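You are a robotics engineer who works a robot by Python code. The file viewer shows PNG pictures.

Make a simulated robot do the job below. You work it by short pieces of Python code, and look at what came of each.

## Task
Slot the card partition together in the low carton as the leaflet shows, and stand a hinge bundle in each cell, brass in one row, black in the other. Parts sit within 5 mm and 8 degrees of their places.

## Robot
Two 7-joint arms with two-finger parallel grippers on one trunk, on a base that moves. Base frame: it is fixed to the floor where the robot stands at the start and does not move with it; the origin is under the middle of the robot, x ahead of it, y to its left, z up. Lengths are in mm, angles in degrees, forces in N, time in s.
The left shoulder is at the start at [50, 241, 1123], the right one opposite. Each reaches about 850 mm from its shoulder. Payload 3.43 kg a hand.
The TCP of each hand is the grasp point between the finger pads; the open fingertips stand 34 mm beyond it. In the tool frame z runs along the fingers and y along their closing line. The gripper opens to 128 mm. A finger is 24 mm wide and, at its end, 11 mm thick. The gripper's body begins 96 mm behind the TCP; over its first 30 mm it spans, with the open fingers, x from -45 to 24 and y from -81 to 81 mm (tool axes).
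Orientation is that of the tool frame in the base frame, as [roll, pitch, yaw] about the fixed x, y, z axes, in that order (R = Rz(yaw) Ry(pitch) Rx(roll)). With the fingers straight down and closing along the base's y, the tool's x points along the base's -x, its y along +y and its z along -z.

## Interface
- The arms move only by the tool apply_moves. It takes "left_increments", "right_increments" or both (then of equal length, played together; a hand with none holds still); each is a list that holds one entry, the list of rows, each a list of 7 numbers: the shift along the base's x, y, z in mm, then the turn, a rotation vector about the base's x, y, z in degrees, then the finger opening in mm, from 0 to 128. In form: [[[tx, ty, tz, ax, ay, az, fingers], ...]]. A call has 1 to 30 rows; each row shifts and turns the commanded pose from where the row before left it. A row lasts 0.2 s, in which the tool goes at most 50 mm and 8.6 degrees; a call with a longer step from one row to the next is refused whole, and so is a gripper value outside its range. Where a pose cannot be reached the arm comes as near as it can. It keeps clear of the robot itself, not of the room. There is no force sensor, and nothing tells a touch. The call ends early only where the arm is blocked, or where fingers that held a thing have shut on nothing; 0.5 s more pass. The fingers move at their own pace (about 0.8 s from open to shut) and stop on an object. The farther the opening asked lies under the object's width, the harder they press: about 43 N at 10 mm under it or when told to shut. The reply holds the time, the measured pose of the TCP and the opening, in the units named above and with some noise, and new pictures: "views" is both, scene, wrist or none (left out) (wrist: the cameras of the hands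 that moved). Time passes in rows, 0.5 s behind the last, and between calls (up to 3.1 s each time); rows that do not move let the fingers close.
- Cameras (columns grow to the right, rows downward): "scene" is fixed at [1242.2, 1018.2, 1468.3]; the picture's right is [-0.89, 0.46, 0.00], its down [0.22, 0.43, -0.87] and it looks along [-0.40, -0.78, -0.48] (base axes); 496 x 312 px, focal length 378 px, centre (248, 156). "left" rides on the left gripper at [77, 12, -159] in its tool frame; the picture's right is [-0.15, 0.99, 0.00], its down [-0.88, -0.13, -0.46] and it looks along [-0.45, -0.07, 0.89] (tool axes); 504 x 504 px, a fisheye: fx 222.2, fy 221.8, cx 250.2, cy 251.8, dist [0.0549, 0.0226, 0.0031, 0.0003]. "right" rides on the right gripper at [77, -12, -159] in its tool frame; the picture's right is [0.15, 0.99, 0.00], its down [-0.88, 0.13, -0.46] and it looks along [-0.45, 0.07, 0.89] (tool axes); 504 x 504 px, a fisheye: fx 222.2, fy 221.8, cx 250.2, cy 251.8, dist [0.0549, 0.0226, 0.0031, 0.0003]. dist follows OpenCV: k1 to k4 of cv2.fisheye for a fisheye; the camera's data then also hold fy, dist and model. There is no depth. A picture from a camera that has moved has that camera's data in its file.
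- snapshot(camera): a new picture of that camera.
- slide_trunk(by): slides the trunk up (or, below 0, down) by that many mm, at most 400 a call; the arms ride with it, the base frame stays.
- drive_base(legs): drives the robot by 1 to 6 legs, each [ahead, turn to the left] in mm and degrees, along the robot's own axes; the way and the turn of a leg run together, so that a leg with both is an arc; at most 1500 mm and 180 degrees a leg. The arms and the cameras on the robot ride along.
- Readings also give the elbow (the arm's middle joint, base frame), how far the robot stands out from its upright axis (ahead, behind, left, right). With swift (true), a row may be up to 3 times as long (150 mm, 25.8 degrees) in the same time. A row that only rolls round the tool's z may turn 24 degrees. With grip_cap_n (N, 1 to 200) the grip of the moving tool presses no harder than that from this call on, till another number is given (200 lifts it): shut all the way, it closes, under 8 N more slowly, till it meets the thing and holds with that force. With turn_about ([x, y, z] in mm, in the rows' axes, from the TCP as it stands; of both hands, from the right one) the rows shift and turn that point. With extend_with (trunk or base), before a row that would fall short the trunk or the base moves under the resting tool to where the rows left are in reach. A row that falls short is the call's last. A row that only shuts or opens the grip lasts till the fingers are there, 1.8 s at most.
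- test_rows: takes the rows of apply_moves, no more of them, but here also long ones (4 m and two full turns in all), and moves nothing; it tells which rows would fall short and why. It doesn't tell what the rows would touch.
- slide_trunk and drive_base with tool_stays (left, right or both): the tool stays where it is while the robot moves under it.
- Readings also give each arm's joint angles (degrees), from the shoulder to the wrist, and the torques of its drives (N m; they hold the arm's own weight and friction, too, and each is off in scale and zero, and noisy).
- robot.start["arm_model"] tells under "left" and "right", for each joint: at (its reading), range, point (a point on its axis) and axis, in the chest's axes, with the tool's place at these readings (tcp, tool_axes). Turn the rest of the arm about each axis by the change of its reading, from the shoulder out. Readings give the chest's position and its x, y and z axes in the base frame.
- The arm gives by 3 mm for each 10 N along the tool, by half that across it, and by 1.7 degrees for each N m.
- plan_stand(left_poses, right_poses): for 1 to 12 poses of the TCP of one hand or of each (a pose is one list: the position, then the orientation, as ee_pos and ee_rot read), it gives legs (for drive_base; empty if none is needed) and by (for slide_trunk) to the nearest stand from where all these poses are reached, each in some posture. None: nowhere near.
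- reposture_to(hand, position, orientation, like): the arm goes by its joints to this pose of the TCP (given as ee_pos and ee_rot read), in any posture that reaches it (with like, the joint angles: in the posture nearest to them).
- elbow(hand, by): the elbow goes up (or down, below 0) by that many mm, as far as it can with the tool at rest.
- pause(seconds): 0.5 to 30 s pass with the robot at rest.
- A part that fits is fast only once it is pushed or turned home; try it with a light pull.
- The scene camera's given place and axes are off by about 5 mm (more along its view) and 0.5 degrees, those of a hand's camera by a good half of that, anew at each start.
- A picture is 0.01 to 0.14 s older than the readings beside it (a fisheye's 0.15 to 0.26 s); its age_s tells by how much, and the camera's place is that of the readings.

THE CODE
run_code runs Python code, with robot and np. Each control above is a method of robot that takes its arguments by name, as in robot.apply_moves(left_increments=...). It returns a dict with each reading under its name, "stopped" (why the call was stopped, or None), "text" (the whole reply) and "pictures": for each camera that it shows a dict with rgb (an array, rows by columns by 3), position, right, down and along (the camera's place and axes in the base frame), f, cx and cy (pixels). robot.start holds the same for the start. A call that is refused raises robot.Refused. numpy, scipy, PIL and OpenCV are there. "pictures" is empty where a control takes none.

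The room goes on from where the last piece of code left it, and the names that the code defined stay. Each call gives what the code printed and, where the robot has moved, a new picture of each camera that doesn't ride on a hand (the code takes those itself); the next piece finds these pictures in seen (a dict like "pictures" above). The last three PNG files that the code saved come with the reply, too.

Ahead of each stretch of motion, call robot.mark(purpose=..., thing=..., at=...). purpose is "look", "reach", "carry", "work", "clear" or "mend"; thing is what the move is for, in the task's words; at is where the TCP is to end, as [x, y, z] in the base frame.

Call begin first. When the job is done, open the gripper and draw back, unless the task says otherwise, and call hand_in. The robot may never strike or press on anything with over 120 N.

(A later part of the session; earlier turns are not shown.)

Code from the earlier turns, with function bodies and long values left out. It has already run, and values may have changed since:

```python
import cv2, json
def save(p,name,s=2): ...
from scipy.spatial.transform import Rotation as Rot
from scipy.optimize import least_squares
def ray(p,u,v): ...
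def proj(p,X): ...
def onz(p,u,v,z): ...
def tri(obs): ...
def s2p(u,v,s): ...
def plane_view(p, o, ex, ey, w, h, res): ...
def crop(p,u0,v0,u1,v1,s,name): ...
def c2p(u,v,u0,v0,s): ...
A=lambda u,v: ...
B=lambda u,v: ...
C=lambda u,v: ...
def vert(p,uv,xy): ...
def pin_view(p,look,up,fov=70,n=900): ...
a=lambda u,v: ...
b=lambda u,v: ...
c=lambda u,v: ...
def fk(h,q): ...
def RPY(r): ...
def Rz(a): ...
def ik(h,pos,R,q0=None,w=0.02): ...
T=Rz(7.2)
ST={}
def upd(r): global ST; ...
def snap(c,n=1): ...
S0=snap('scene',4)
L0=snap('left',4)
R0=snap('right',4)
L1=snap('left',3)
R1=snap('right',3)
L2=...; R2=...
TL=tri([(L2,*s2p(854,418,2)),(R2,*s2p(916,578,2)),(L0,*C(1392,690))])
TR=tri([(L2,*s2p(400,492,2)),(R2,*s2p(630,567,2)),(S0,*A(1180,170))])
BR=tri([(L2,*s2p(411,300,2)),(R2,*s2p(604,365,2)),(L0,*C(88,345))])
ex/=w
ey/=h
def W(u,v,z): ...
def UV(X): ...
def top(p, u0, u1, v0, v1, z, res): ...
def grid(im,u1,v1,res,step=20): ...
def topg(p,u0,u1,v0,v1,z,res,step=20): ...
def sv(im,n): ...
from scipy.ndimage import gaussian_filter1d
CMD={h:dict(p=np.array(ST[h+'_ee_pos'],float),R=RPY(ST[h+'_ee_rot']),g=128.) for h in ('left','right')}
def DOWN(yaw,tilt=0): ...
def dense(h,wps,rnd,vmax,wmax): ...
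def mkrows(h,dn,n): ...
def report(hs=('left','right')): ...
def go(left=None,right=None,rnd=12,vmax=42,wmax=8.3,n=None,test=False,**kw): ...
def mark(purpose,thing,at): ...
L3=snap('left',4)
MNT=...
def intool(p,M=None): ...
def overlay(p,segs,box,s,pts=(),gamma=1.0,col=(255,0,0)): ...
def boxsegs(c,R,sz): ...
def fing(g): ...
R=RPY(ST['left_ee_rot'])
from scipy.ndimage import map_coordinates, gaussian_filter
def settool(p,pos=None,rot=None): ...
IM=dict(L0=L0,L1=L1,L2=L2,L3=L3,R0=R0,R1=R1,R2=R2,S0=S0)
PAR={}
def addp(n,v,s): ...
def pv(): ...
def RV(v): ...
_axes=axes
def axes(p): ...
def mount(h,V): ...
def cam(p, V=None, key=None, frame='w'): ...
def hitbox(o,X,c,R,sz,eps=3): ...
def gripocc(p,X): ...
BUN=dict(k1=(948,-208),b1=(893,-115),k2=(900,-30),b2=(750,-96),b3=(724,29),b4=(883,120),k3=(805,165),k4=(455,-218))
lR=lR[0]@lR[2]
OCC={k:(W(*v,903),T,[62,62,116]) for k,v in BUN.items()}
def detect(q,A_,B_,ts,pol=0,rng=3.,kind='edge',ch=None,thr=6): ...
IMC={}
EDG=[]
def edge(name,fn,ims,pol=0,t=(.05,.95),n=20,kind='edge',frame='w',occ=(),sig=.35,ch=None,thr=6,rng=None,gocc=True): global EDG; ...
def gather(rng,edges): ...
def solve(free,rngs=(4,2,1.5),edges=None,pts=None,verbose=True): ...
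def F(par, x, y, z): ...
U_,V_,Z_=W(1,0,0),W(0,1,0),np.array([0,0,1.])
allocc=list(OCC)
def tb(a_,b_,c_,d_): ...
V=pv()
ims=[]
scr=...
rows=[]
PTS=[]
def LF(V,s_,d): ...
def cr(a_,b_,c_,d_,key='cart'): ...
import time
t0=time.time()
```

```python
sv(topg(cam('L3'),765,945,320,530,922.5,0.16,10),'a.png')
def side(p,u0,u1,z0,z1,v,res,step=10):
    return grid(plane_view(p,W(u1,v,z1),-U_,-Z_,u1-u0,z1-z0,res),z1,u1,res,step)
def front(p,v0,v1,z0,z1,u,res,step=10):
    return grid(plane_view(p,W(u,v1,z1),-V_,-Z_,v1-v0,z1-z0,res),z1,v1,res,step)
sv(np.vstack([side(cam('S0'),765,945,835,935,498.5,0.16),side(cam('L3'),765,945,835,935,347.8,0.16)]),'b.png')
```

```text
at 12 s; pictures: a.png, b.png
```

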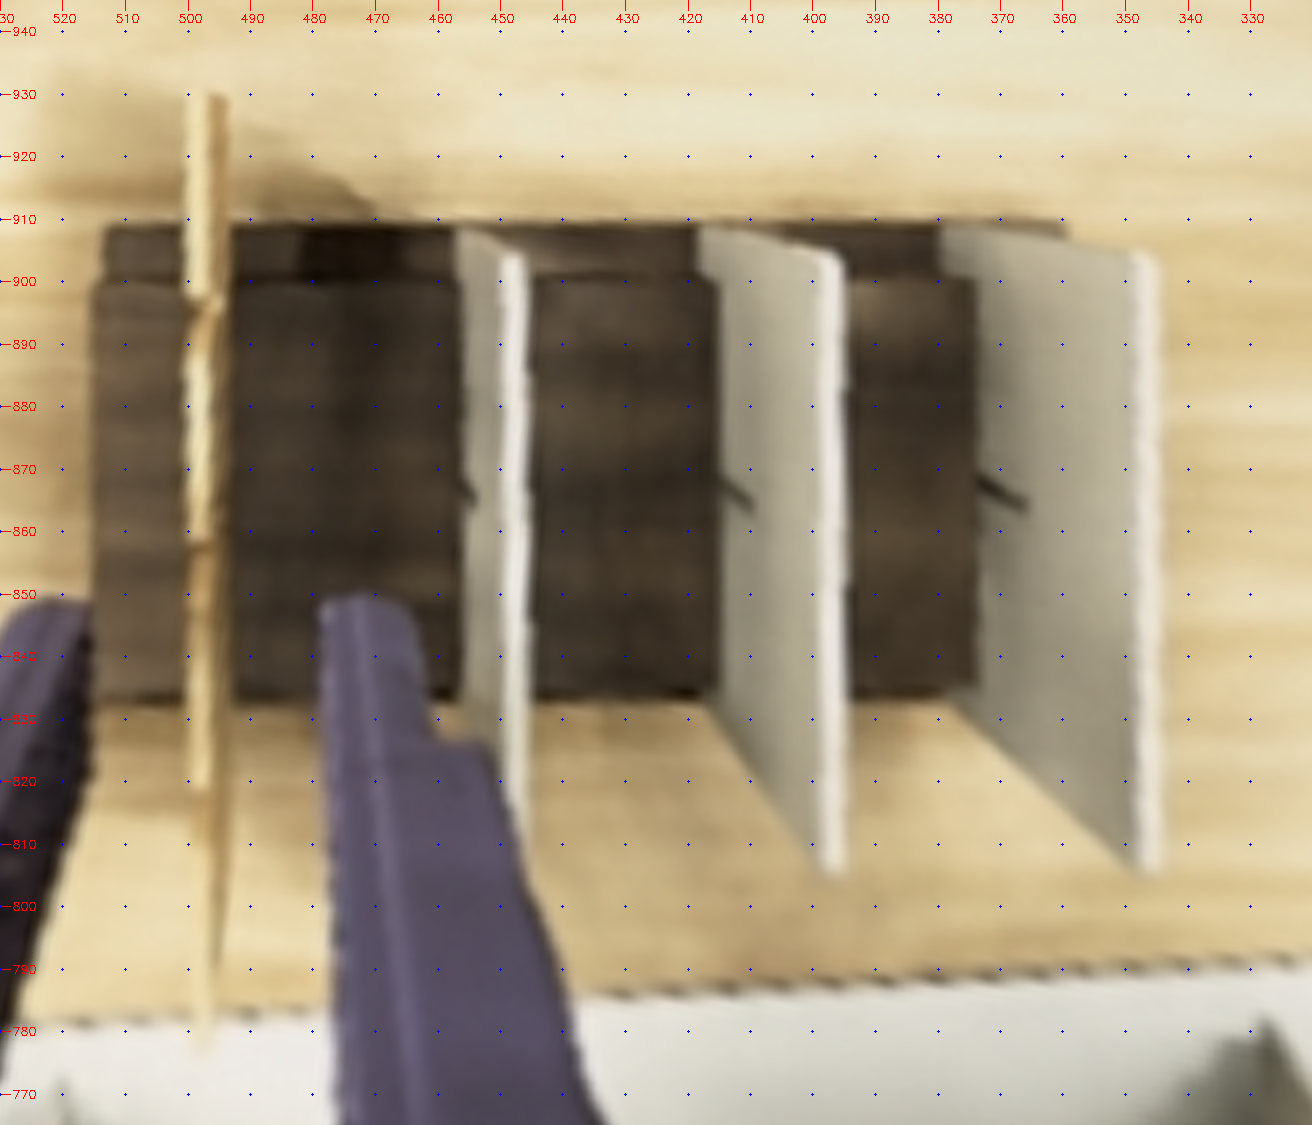

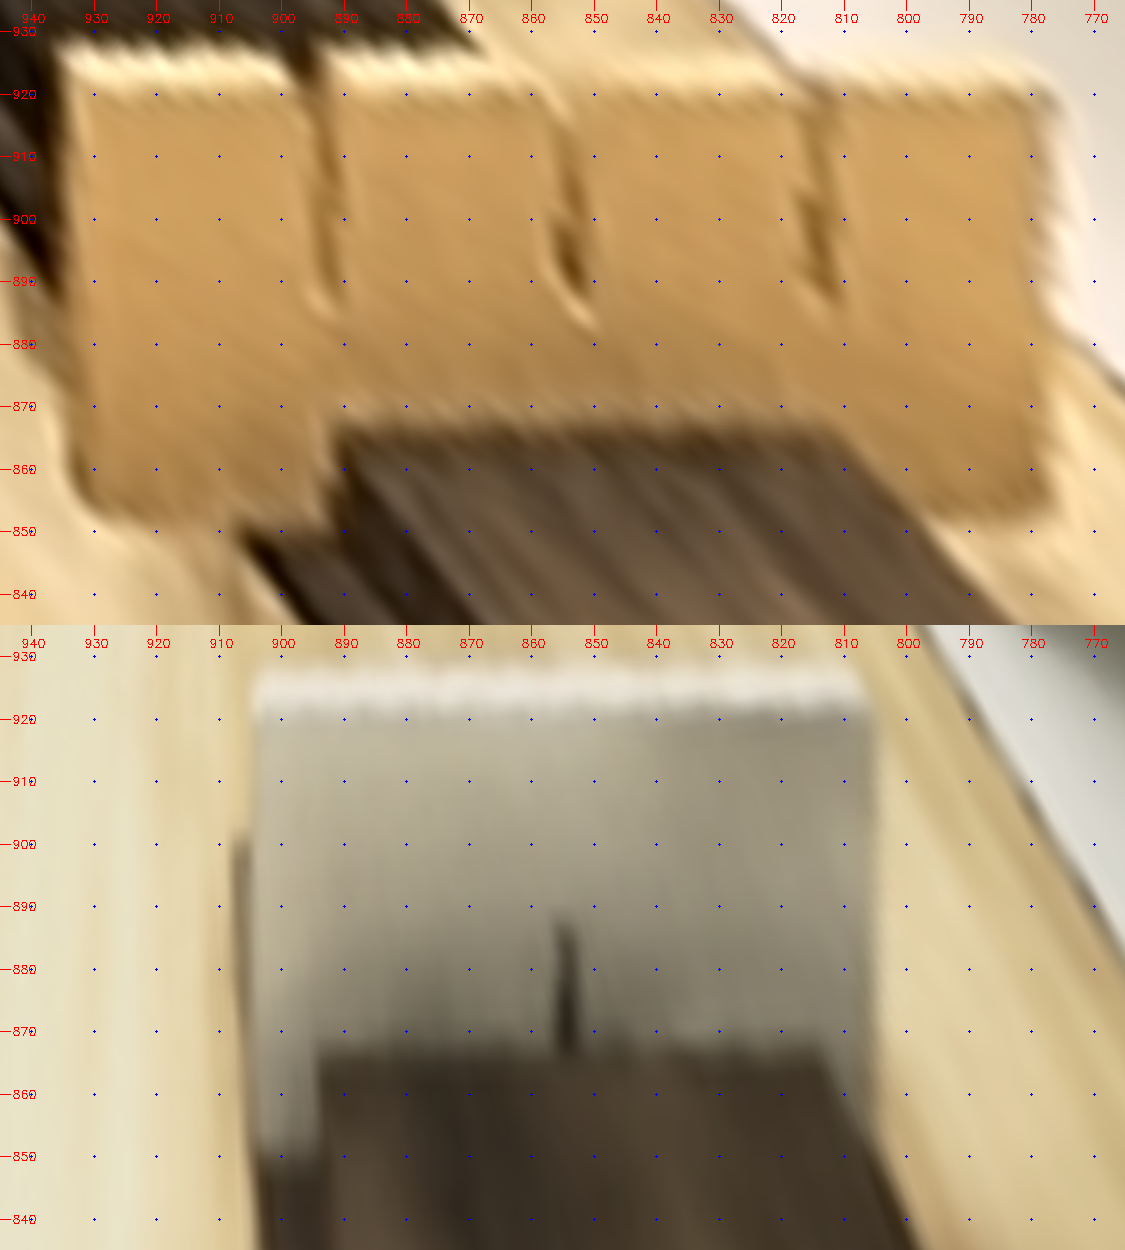

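```python
def tool(k):
    p=IM[k]; d=PAR[k][0]; return p['tp']+d[:3],RV(d[3:])@p['tR']
def shot(h,k,n=4):
    p=snap(h,n); IM[k]=p
    if h!='scene': settool(p); addp(k,[0]*6,[.6,.6,.6,.06,.06,.06])
    return p
def grip(h,g,**kw):
    upd(robot.apply_moves(views='none',**{h+'_increments':[[[0,0,0,0,0,0,float(g)]]]},**kw)); CMD[h]['g']=float(g); print('t',ST['time']); report([h])
OFF={'left':tool('L3')[0]-CMD['left']['p'],'right':tool('R2')[0]-CMD['right']['p']}; print({h:UV(v) for h,v in OFF.items()})
tgt=W(853.4,497.8,935.5)
mark('reach','long partition strip',tgt)
go(left=[(tgt-OFF['left'],DOWN(0.1),22)],vmax=30)
grip('left',0)
p=shot('left','L4'); q=shot('scene','S4',2)
sv(overlay(cam('L4'),[],(150,110,400,320),5),'a.png'); crop(q,250,60,496,312,4,'b.png')
```

```text
{'left': array([ 0.15, -0.11, -2.19]), 'right': array([-0.6 , -0.15,  0.17])}
t 13.1 rows 4 chest [245.4, 101.0, 1223.4]
left cmd [853.25 497.91 937.69] err [-0.89  1.1  -1.09] [-0.1 -0.   0.1] grip 23.5 q [96.2, 37.2, -121.1, 43.5, -66.1, 75.3, 1.6] elbow [ 559.  489. 1241.] tq [16.58, -0.78, 6.16, -1.36, 0.05, -0.13, -0.04]
t 13.8
left cmd [853.25 497.91 937.69] err [-0.74  0.68 -0.99] [-0.1 -0.1 -0. ] grip 1.9 q [96.3, 37.4, -121.2, 43.8, -66.2, 75.2, 1.7] elbow [ 559.  487. 1238.] tq [17.23, -0.33, 5.86, -1.3, 0.09, -0.01, -0.11]
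at 14 s; pictures: scene, a.png, b.png
```

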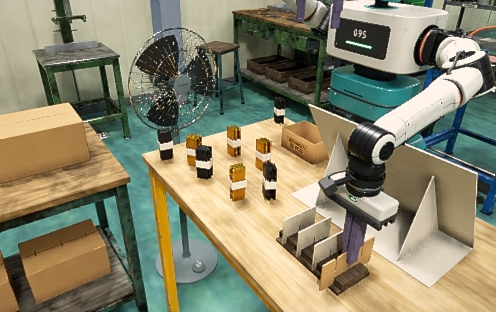

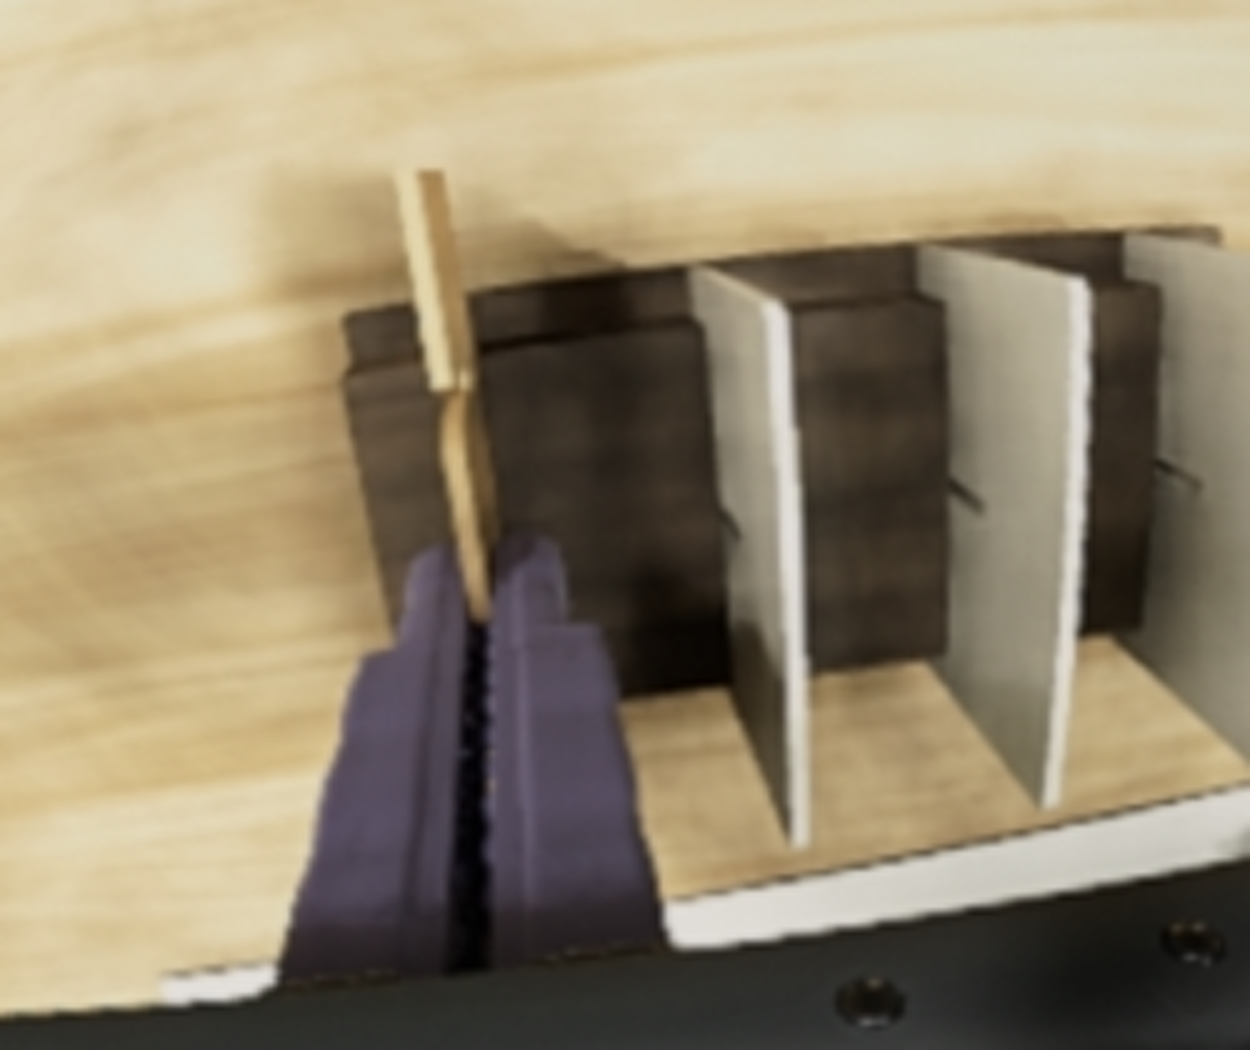

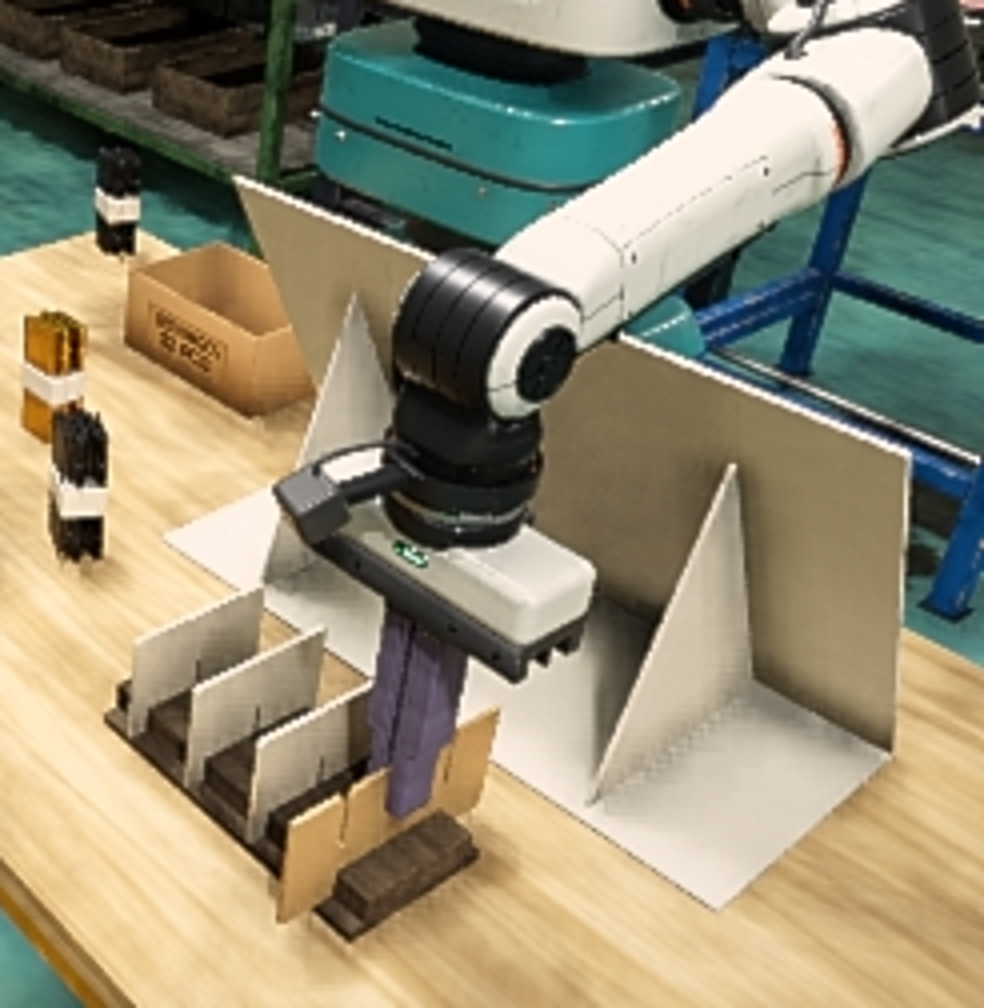

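```python
def addim(k,names):
    for e in EDG:
        if any(e['name']==n or (n.endswith('*') and e['name'].startswith(n[:-1])) for n in names) and k not in e['ims']: e['ims'].append(k)
addim('L4',[e['name'] for e in EDG if 'L3' in e['ims'] and e['frame']=='w'])
solve(['L4'],(2,1.5),verbose=False); print(UV(tool('L4')[0]))
OFF['left']=(OFF['left']+tool('L4')[0]-CMD['left']['p'])/2; print(UV(OFF['left']))
c0=CMD['left']['p']
wl=[(c0+[0,0,115],None,0),(W(835,200,1095),DOWN(-15)),(W(735,70,1095),DOWN(-50)),(W(600,28,1060),DOWN(-85)),(W(532.5,25,1020)-OFF['left'],DOWN(-89.7))]
wr=[(W(590,-200,1230),DOWN(180),90),(W(610,-225,990),DOWN(180),70)]
rp=go(left=wl,right=wr,rnd=20,test=True)
for a_,b_ in zip(rp['left'][1],rp['right'][1]): print(UV(a_[0]).round(),UV(b_[0]).round())
```

```text
L4 [ 0.29 -0.68 -1.7  -0.02  0.01 -0.02] +- [0.14 0.13 0.2  0.04 0.05 0.04]
[853.4  498.68 934.68]
[ 0.15  0.33 -2.6 ]
22 rows: every row is in reach
[853. 498. 958.] [ 561.   29. 1304.]
[853. 498. 998.] [ 564.    7. 1297.]
[ 853.  495. 1039.] [ 566.  -15. 1290.]
[ 851.  461. 1058.] [ 569.  -38. 1283.]
[ 849.  421. 1064.] [ 572.  -60. 1275.]
[ 846.  381. 1069.] [ 575.  -83. 1268.]
[ 844.  341. 1075.] [ 578. -105. 1261.]
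[ 841.  301. 1081.] [ 581. -127. 1254.]
[ 839.  261. 1086.] [ 584. -150. 1246.]
[ 836.  221. 1092.] [ 586. -172. 1239.]
[ 822.  184. 1095.] [ 589. -192. 1227.]
[ 799.  153. 1095.] [ 592. -202. 1206.]
[ 776.  124. 1095.] [ 594. -205. 1182.]
[ 753.   94. 1095.] [ 596. -207. 1159.]
[ 728.   71. 1092.] [ 598. -210. 1135.]
[ 698.   59. 1085.] [ 600. -212. 1112.]
[ 667.   49. 1077.] [ 602. -215. 1089.]
[ 636.   39. 1069.] [ 604. -217. 1065.]
[ 609.   32. 1061.] [ 606. -220. 1042.]
[ 575.   27. 1046.] [ 608. -222. 1018.]
[ 547.   25. 1030.] [ 609. -224.  999.]
[ 532.   25. 1023.] [ 610. -225.  990.]
at 14 s; pictures: scene
```

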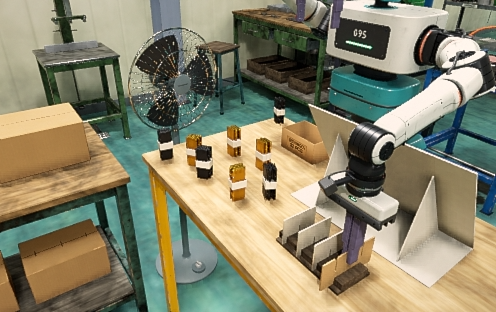

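```python
mark('carry','long partition strip',W(532.5,25,932))
go(left=wl,right=wr,rnd=20)
shot('left','L5'); shot('right','R5'); q=shot('scene','S5',3)
save(IM['L5'],'a.png'); save(IM['R5'],'b.png'); crop(q,240,50,360,180,8,'c.png')
```

```text
t 18.8 rows 22 chest [245.3, 101.0, 1223.2]
left cmd [ 532.35   24.67 1022.6 ] err [-0.94  0.23 -1.  ] [-0.1  0.3 -0. ] grip 1.9 q [115.9, 1.8, -102.8, 113.5, -69.6, 69.8, 15.0] elbow [ 587.  303. 1354.] tq [10.89, 2.29, 8.29, -1.06, 0.14, 0.03, -0.1]
right cmd [ 610. -225.  990.] err [-0.58  0.15  0.4 ] [ 0.1 -0.  -0.1] grip 69.2 q [106.3, 72.2, -107.4, 127.4, -87.1, 85.4, -125.2] elbow [ 419. -459. 1249.] tq [7.76, 0.0, 5.31, -1.23, -0.08, 0.1, -0.2]
at 19 s; pictures: scene, a.png, b.png, c.png
```

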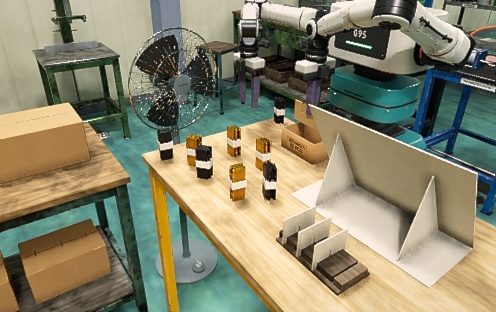

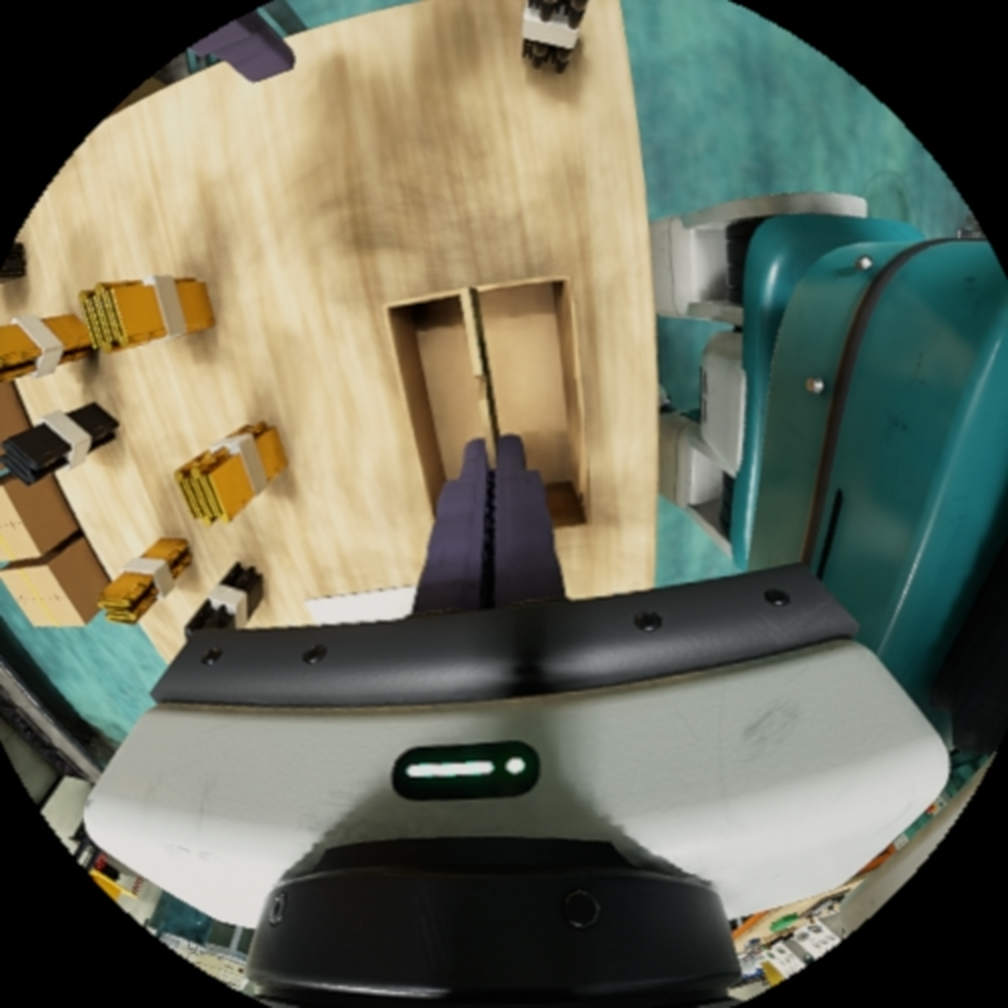

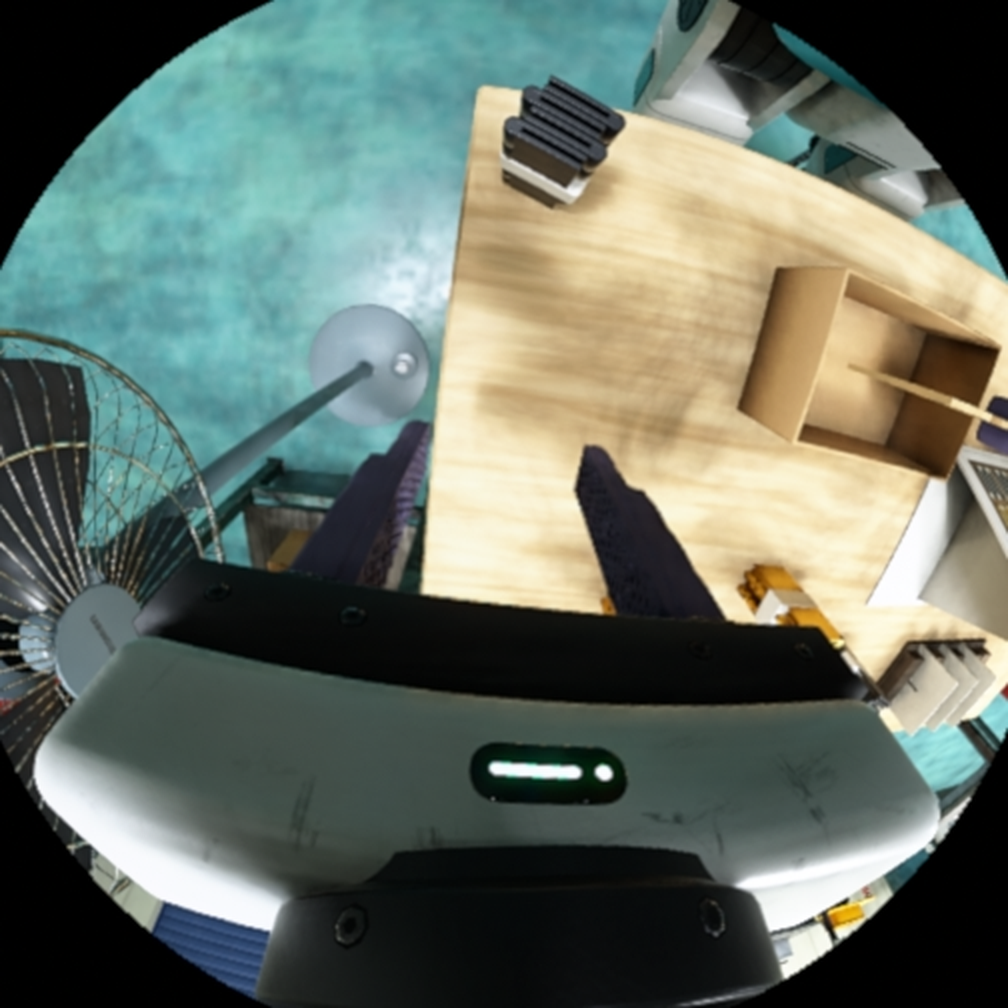

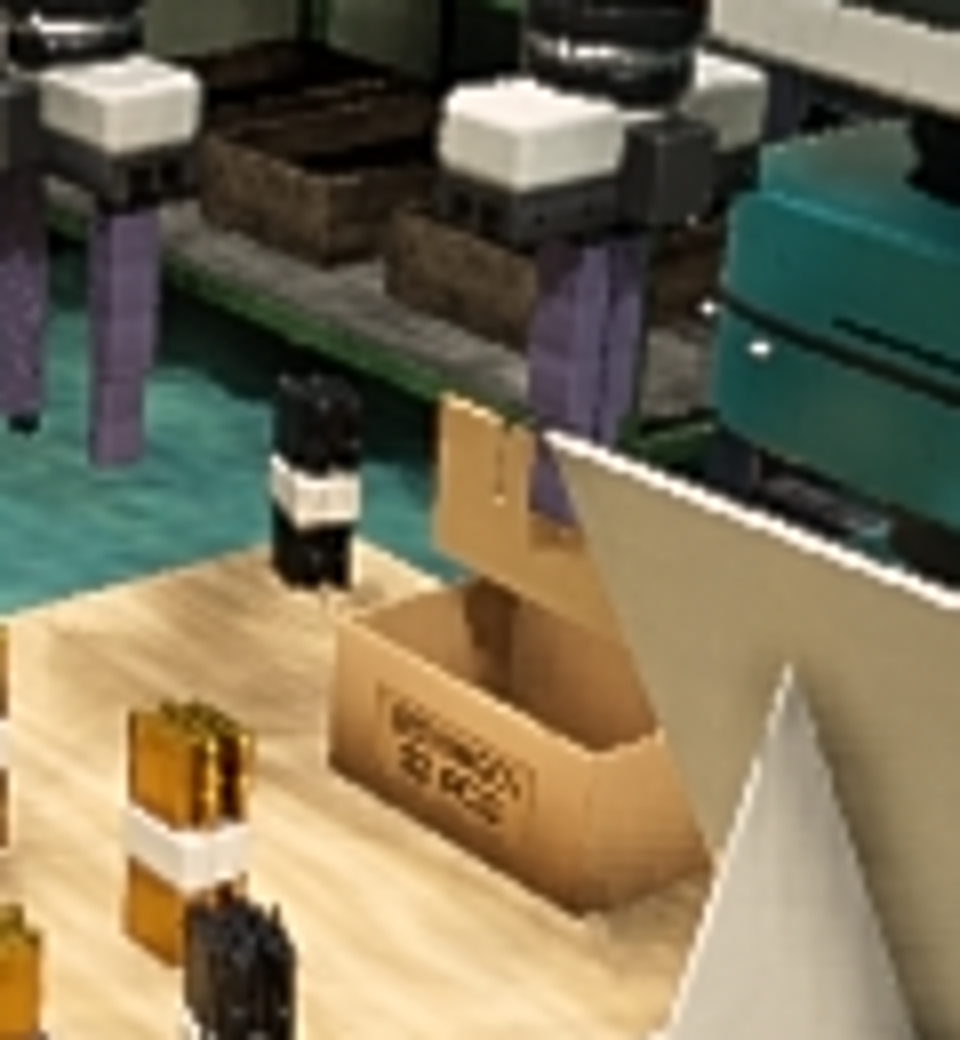

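```python
addim('L5',['t_near','c_near','c_right']); addim('R5',['t_near','t_right','c_near','c_right'])
stripbox=(W(532,25,971),T,[12,160,76])
IM['L5']['occ']=[stripbox]; IM['R5']['occ']=[stripbox,(W(532,25,1040),T,[40,34,110])]
addp('cw',[1.5],[.5])
def ce(a_,b_,c_,d_,io,key='cart',z=None):
    def fn(V,p):
        k=p.get('ck',key); hx=V['cart'][4]+io*V['cw'][0]; hy=V['cart'][5]+io*V['cw'][0]; par=[V[k][0],V[k][1],V['cart'][2],V[k][3]]; zz=0 if z is None else V['table'][2]-V['cart'][2]
        return F(par,a_*hx,b_*hy,zz),F(par,c_*hx,d_*hy,zz)
    return fn
edge('ci_far',ce(1,-1,1,1,-1),'L5 R5 L0 R0',U_,n=14,thr=8)
edge('ci_left',ce(-1,1,1,1,-1),'L5 R5',V_,n=20,thr=8)
edge('ci_right',ce(-1,-1,1,-1,-1),'L5',-V_,n=20,thr=8)
edge('cb_right',ce(-1,-1,1,-1,1,z=1),'R5',-V_,n=12,thr=5,sig=.5)
edge('cb_far',ce(1,-1,1,1,1,z=1),'S0 L3',U_,n=12,thr=5,sig=.5)
for i in range(2): addim('R5',['s%d_top'%i])
obs=solve(list(PAR),(2.5,1.5))
sv(np.hstack([topg(cam(k),465,600,-70,120,PAR['cart'][0][2],0.24,10) for k in ('L5','R5')]),'a.png')
sv(topg(cam('L5'),500,565,-70,10,PAR['cart'][0][2],0.07,5),'b.png')
sv(topg(cam('R5'),415,505,-265,-175,950,0.1,10),'c.png')
print(UV(tool('L5')[0]),UV(cam('L5')['position']))
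```

```text
t_near L0:60 0.09/0.30 | L1:60 0.19/0.20 | L2:59 -0.11/0.10 | R0:54 0.64/0.15 | R1:50 -0.01/0.10 | R2:59 -0.11/0.19 | S0:3 -0.09/0.10 | L5:25 0.09/0.20 | R5:18 -0.19/0.10
t_far L2:36 0.10/0.10 | L3:16 -0.05/0.15 | S0:37 -0.37/0.30 | L4:13 0.06/0.11
t_right L1:28 0.11/0.10 | L2:26 0.10/0.00 | R1:29 -0.03/0.09 | R2:15 -0.01/0.10 | S0:14 0.10/0.11 | R5:11 -0.11/0.20
t_left L0:18 0.01/0.10 | L1:2 -0.26/0.05 | L2:20 0.00/0.10 | L3:21 -0.11/0.10 | R0:15 0.51/0.00 | R2:13 0.01/0.00 | L4:18 0.00/0.01
f_far-1 L0:9 -0.00/0.10 | L1:11 -0.10/0.20 | L2:12 -0.00/0.10 | R0:10 0.09/0.10 | R1:12 -0.06/0.10 | R2:12 -0.01/0.09 | L3:12 -0.40/0.10
f_tip-1 L0:3 -0.21/0.10 | L1:5 0.09/0.00 | L2:5 -0.01/0.00 | R0:5 0.10/0.10 | R1:3 0.10/0.20 | R2:5 0.10/0.10
f_end-1 L0:3 -0.21/0.00 | L1:3 0.19/0.00 | L2:3 -0.11/0.00 | R0:3 -0.01/0.10 | R1:2 -0.71/0.50 | R2:3 0.19/0.10 | L3:3 -0.21/0.10
f_far1 L0:12 -0.00/0.20 | L1:12 0.05/0.05 | L2:10 0.10/0.10 | R0:12 -0.00/0.19 | R1:11 -0.00/0.09 | R2:10 -0.10/0.09 | L3:12 -0.26/0.15
f_tip1 L0:5 -0.20/0.00 | L1:5 0.00/0.00 | L2:4 0.10/0.25 | R0:5 -0.09/0.00 | R1:5 0.11/0.00 | R2:5 0.01/0.10
f_end1 L0:3 0.00/0.10 | L1:3 0.00/0.00 | L2:3 0.10/0.10 | R0:3 -0.38/0.10 | R1:3 -0.18/0.10 | R2:3 -0.08/0.10
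f_body L0:10 -0.04/0.15 | L1:9 0.11/0.10 | L2:10 -0.04/0.10 | R0:10 -0.00/0.05 | R1:10 0.10/0.10 | R2:10 -0.10/0.00
l_top L2:29 -0.22/0.21 | R2:16 0.21/0.06
l_left L0:28 0.32/0.42 | L2:16 -0.12/0.38 | R0:14 0.07/0.21 | R2:26 -0.24/0.27
l_right L0:12 0.05/0.05 | L2:30 -0.08/0.20 | R2:6 0.03/0.05
r_far L2:22 -0.05/0.05 | L3:29 0.15/0.10 | L4:29 -0.07/0.09
r_farb S0:20 0.20/0.00
r_right L2:3 0.00/0.10
r_left L3:3 -0.08/0.00 | L4:3 0.10/0.00
r_leftb S0:12 0.01/0.10
s0_top L2:12 0.01/0.29 | L3:12 0.12/0.09 | S0:12 0.01/0.01 | L4:12 -0.05/0.07
s0_end-1 L3:8 -0.04/0.05 | S0:8 0.00/0.10 | L4:8 0.02/0.00
s0_end1 L3:5 0.02/0.21 | L4:8 -0.00/0.15
s1_top L2:12 -0.10/0.10 | L3:12 0.00/0.09 | S0:12 0.11/0.10 | L4:12 -0.20/0.12
s1_end-1 L3:7 -0.05/0.00 | S0:8 -0.11/0.10 | L4:8 0.09/0.00
s1_end1 L3:7 0.02/0.01 | L4:8 0.01/0.10
s2_top L2:10 -0.15/0.15 | L3:9 0.10/0.20 | S0:12 0.01/0.05 | L4:12 -0.07/0.30
s2_end-1 S0:8 -0.03/0.10
c_near L0:9 -0.10/0.10 | L1:14 -0.39/0.25 | L2:14 -0.20/0.01 | R0:13 -0.00/0.12 | R2:14 0.01/0.08 | L5:11 0.07/0.22 | R5:12 0.21/0.03
c_left L0:10 -0.01/0.05 | L1:8 -0.05/0.05 | L2:10 -0.00/0.10 | R2:10 -0.11/0.11
c_right R0:7 -0.40/0.10 | R2:9 0.28/0.21 | L5:8 -0.20/0.10 | R5:10 -0.42/0.07
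c_far S0:14 -0.28/0.00
ci_far L5:9 -0.09/0.08 | R5:14 0.03/0.06 | L0:14 0.02/0.07
ci_left R5:16 0.21/0.09
ci_right L5:16 0.15/0.18
cb_right R5:12 0.32/0.04
cb_far S0:12 0.52/0.00
pts [[-0.5, 0.2], [-0.7, -0.1], [-0.4, -0.2], [-0.3, 0.0], [-0.2, -0.2], [-0.1, -0.1], [-0.2, 0.6], [-0.4, 0.3]]
left [-2.31  0.55  2.11 -0.23 -0.28 -0.11] +- [0.29 0.14 0.73 0.03 0.06 0.05]
right [-5.22 -1.34  4.04 -0.22 -0.15 -0.07] +- [0.3  0.15 0.73 0.04 0.07 0.05]
scene [ 4.27  0.79 -1.61  0.39  0.51 -0.14] +- [2.06 1.34 3.24 0.1  0.13 0.11]
L0 [-0.11  0.26  0.05  0.01  0.    0.03] +- [0.43 0.45 0.49 0.05 0.05 0.05]
L1 [-0.    0.23  0.27  0.01 -0.02  0.02] +- [0.51 0.53 0.52 0.05 0.05 0.05]
L2 [-0.95 -0.19  0.38 -0.05  0.04 -0.01] +- [0.46 0.46 0.41 0.05 0.05 0.05]
L3 [-0.21  0.46  0.88  0.04 -0.01 -0.04] +- [0.42 0.39 0.42 0.05 0.06 0.05]
R0 [ 1.19  0.48 -0.31 -0.07 -0.07 -0.06] +- [0.49 0.49 0.54 0.05 0.06 0.05]
R1 [-0.08  0.13 -0.1   0.01  0.01  0.03] +- [0.51 0.54 0.58 0.05 0.05 0.05]
R2 [ 0.18 -0.27  0.24 -0.01  0.01 -0.02] +- [0.46 0.44 0.47 0.04 0.05 0.05]
table [710.61 242.27 846.68   0.11 303.65 511.09] +- [0.32 0.4  0.94 0.05 0.36 0.53]
scr [  22.85 -104.19   29.07   52.85] +- [0.42 0.78 0.23 0.41]
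fin [ 11.54  11.64  33.86   0.47  11.    23.66 -97.19] +- [0.1  0.19 0.63 0.13 1.   0.86 1.13]
leaf [ 702.22  404.01 1114.74    3.1   210.59   31.14] +- [0.82 0.89 1.63 0.2  0.95 0.39]
rack [855.04 422.92 853.88   0.3   50.02 100.41 923.98  50.    50.29  75.5 ] +- [4.48 0.5  1.34 0.16 4.47 0.4  1.08 1.   0.29 3.  ]
s0 [854.8  346.79 925.     0.38] +- [0.55 0.55 5.   0.41]
s1 [854.55 396.91 925.    -0.26] +- [0.54 0.44 5.   0.3 ]
s2 [855.22 447.46 925.    -0.22] +- [1.1  0.4  5.   0.47]
cart [531.87  25.76 922.04   0.18  51.35  78.49] +- [0.37 0.31 0.88 0.14 0.18 0.2 ]
L4 [ 0.06 -0.57 -0.8  -0.    0.   -0.02] +- [0.41 0.4  0.39 0.05 0.06 0.05]
L5 [-0.17 -0.46 -0.36  0.   -0.01  0.01] +- [0.37 0.39 0.5  0.06 0.06 0.06]
R5 [ 0.   -0.31 -0.24 -0.05  0.02  0.03] +- [0.4  0.44 0.46 0.06 0.06 0.05]
cw [0.86] +- [0.24]
[ 531.53   24.21 1021.12] [ 520.39  -50.3  1178.17]
at 19 s; pictures: a.png, b.png, c.png
```

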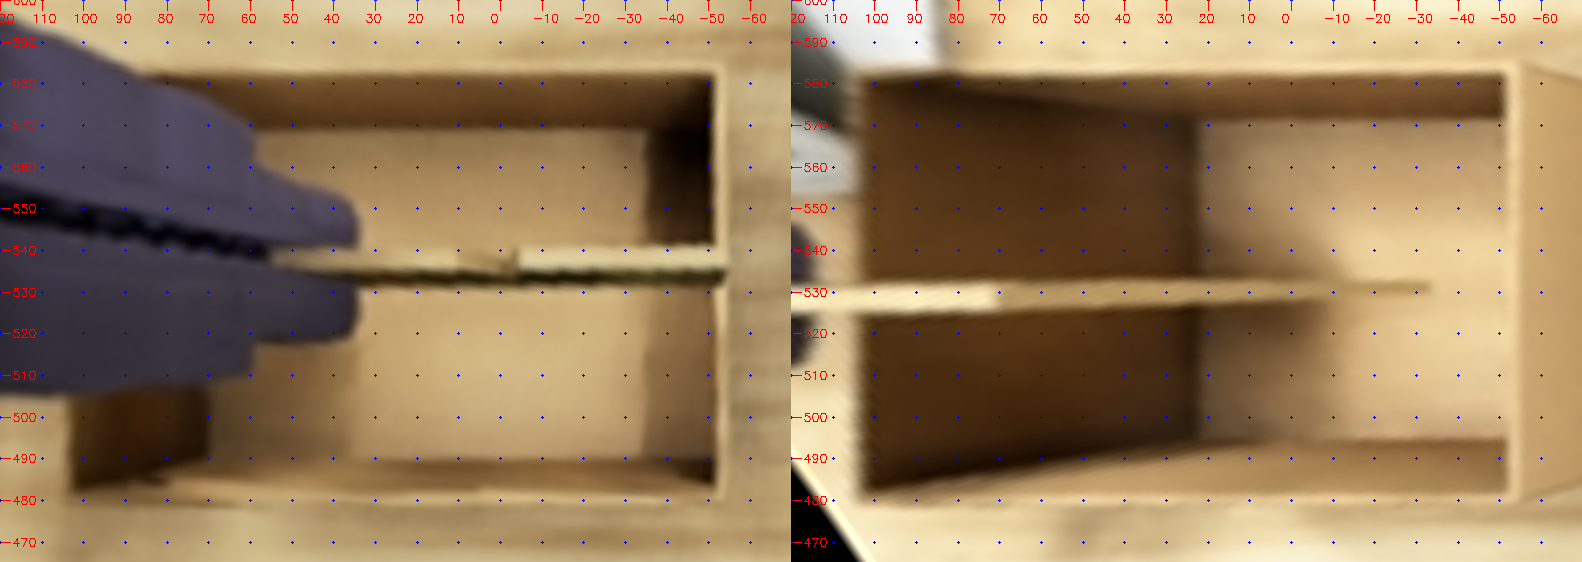

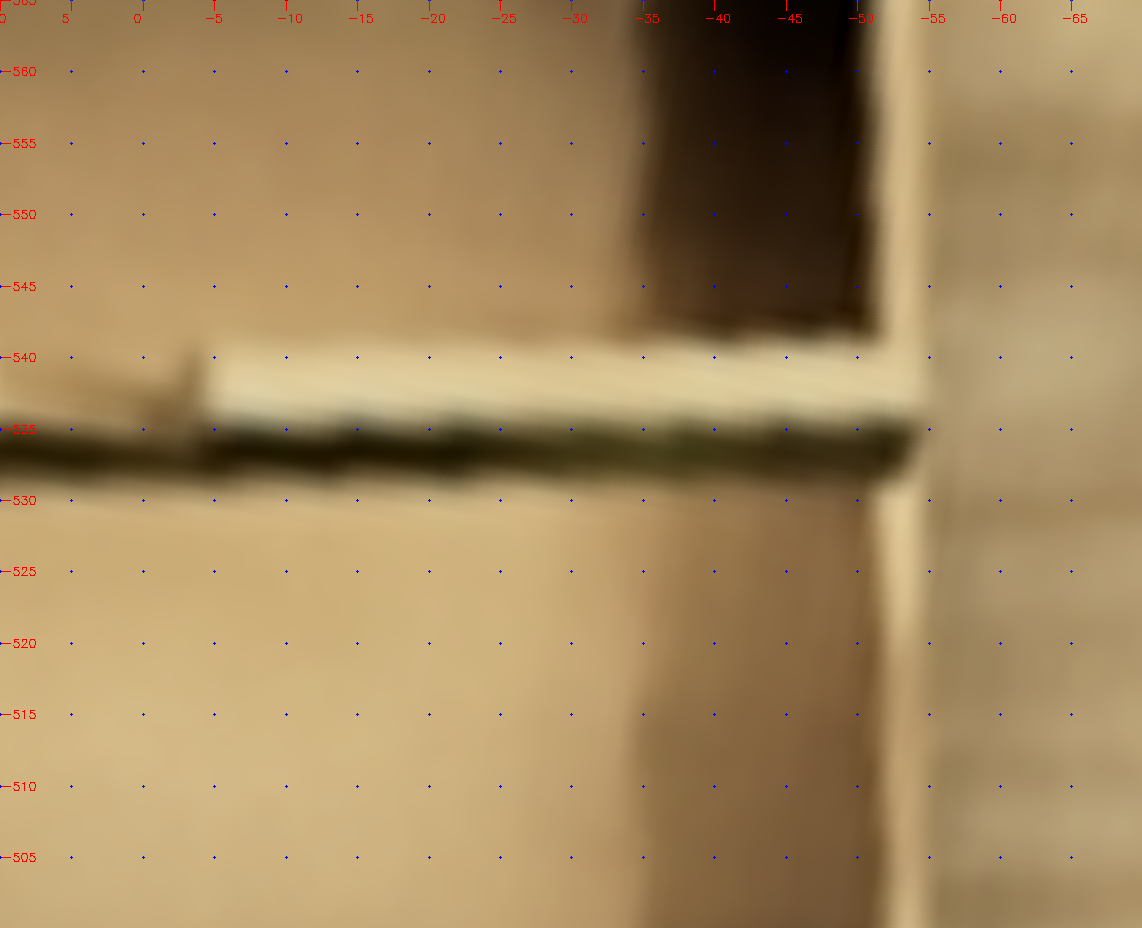

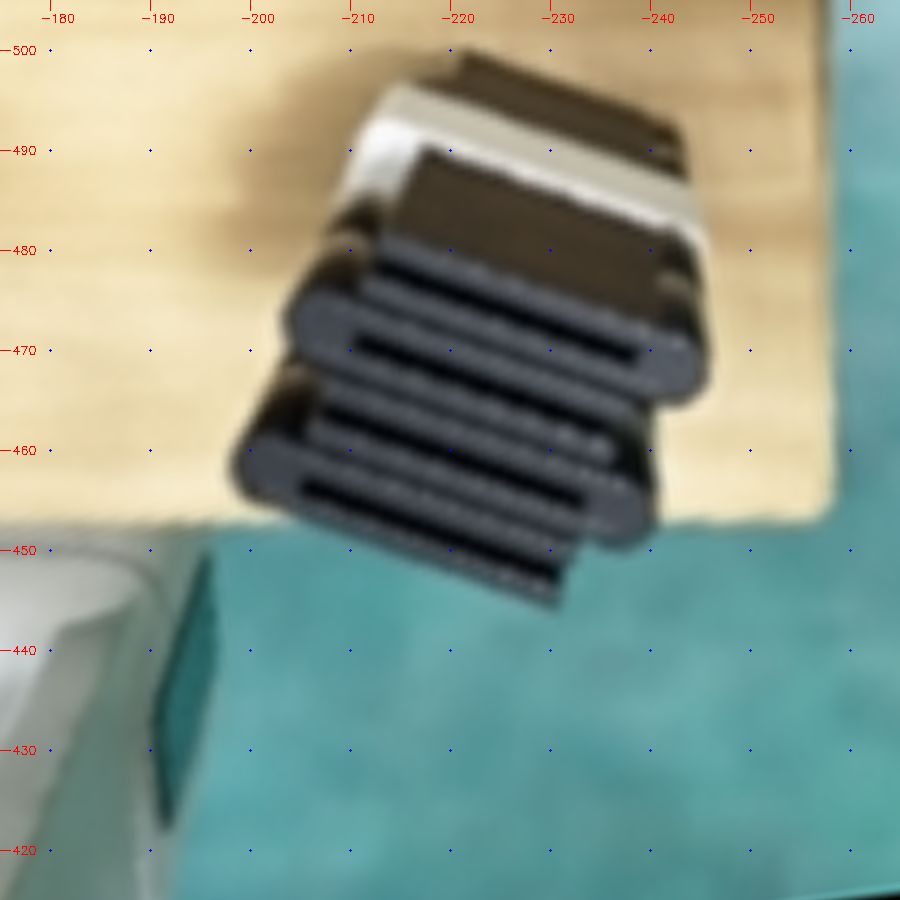

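```python
sv(front(cam('S5'),-75,50,900,1030,533.5,0.15),'a.png')
sv(overlay(cam('R5'),[(W(532,-52.8,938.3),W(532,-52.8,1008.3))],(380,120,504,250),9),'b.png')
```

```text
at 19 s; pictures: a.png, b.png
```

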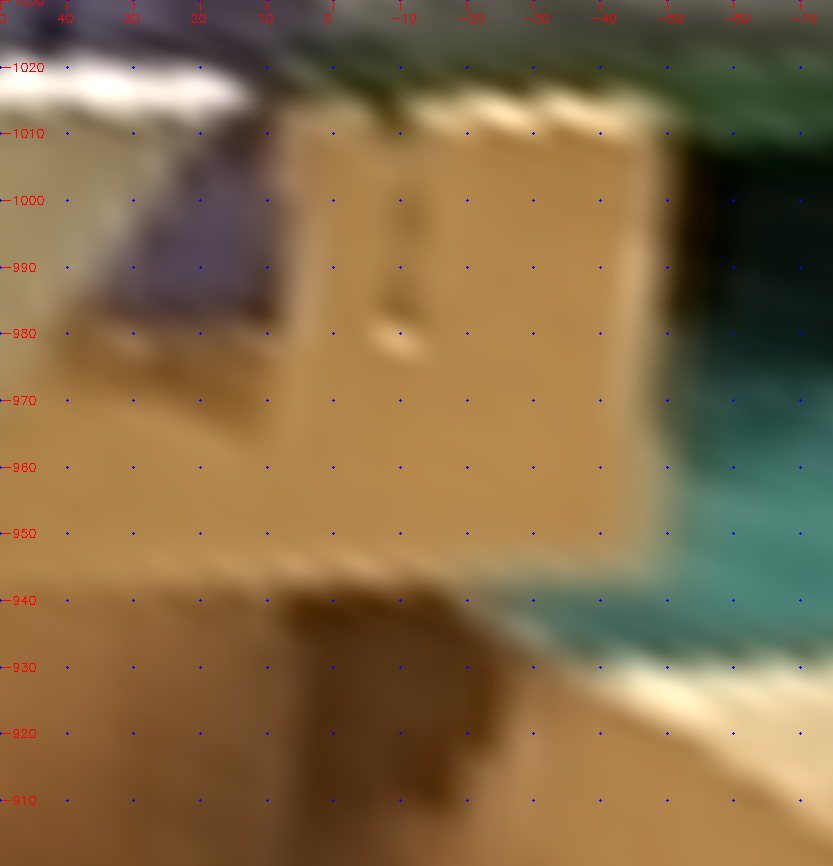

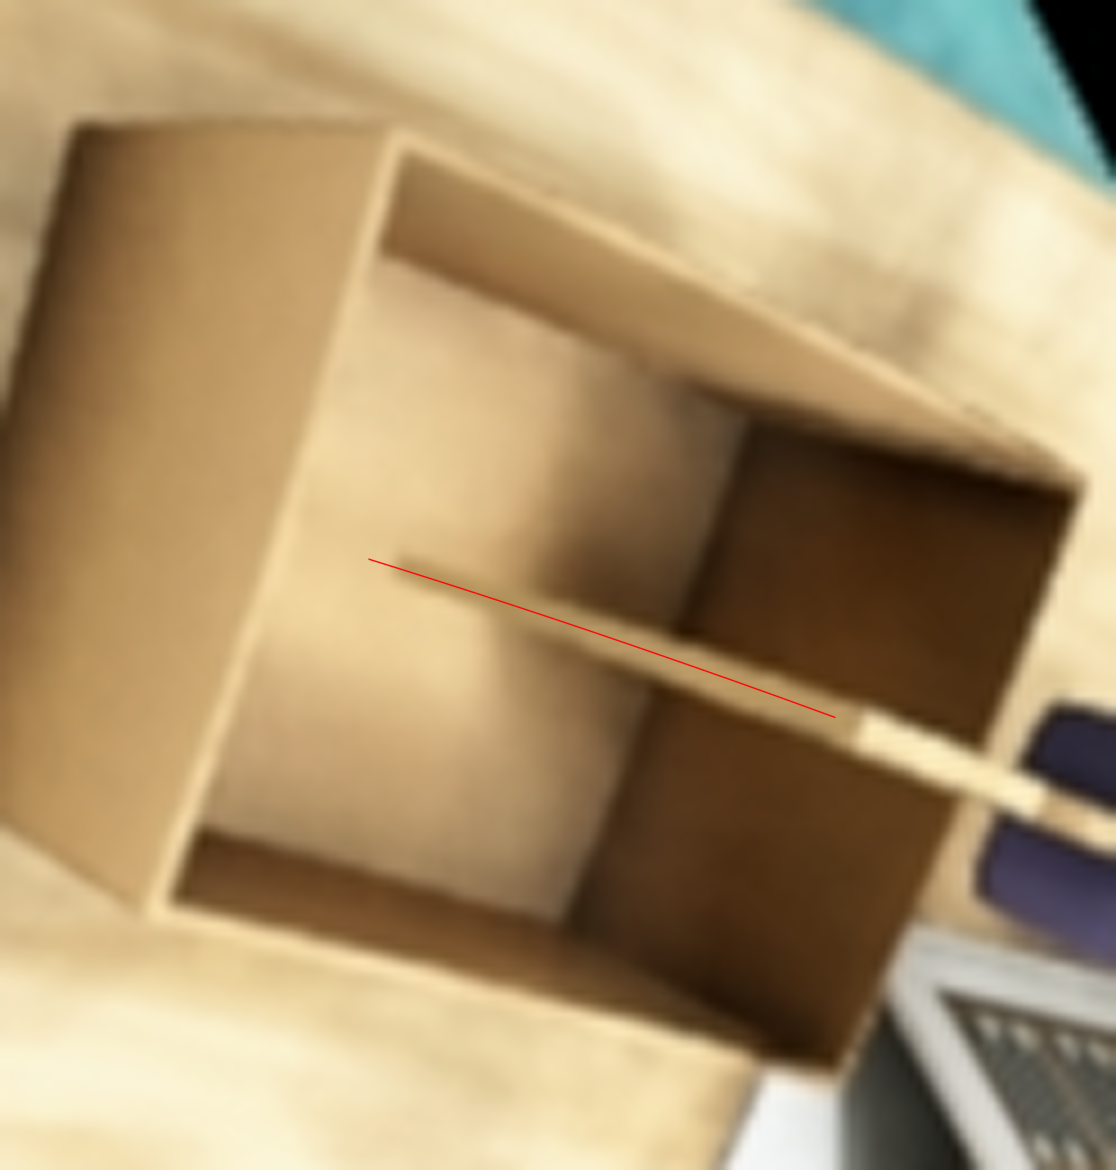

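```python
def tview(k,x0,x1,y0,y1,z,res,step=5):
    return grid(plane_view(cam(k,frame='t'),[x1,y1,z],[0,-1,0],[-1,0,0],y1-y0,x1-x0,res),x1,y1,res,step)
sv(np.hstack([tview(k,0,90,-20,20,10,0.08) for k in ('L4','L5')]+[topg(cam('L3'),853,943,478,518,925.6,0.08,5)]),'a.png')
```

```text
at 19 s; pictures: a.png
```

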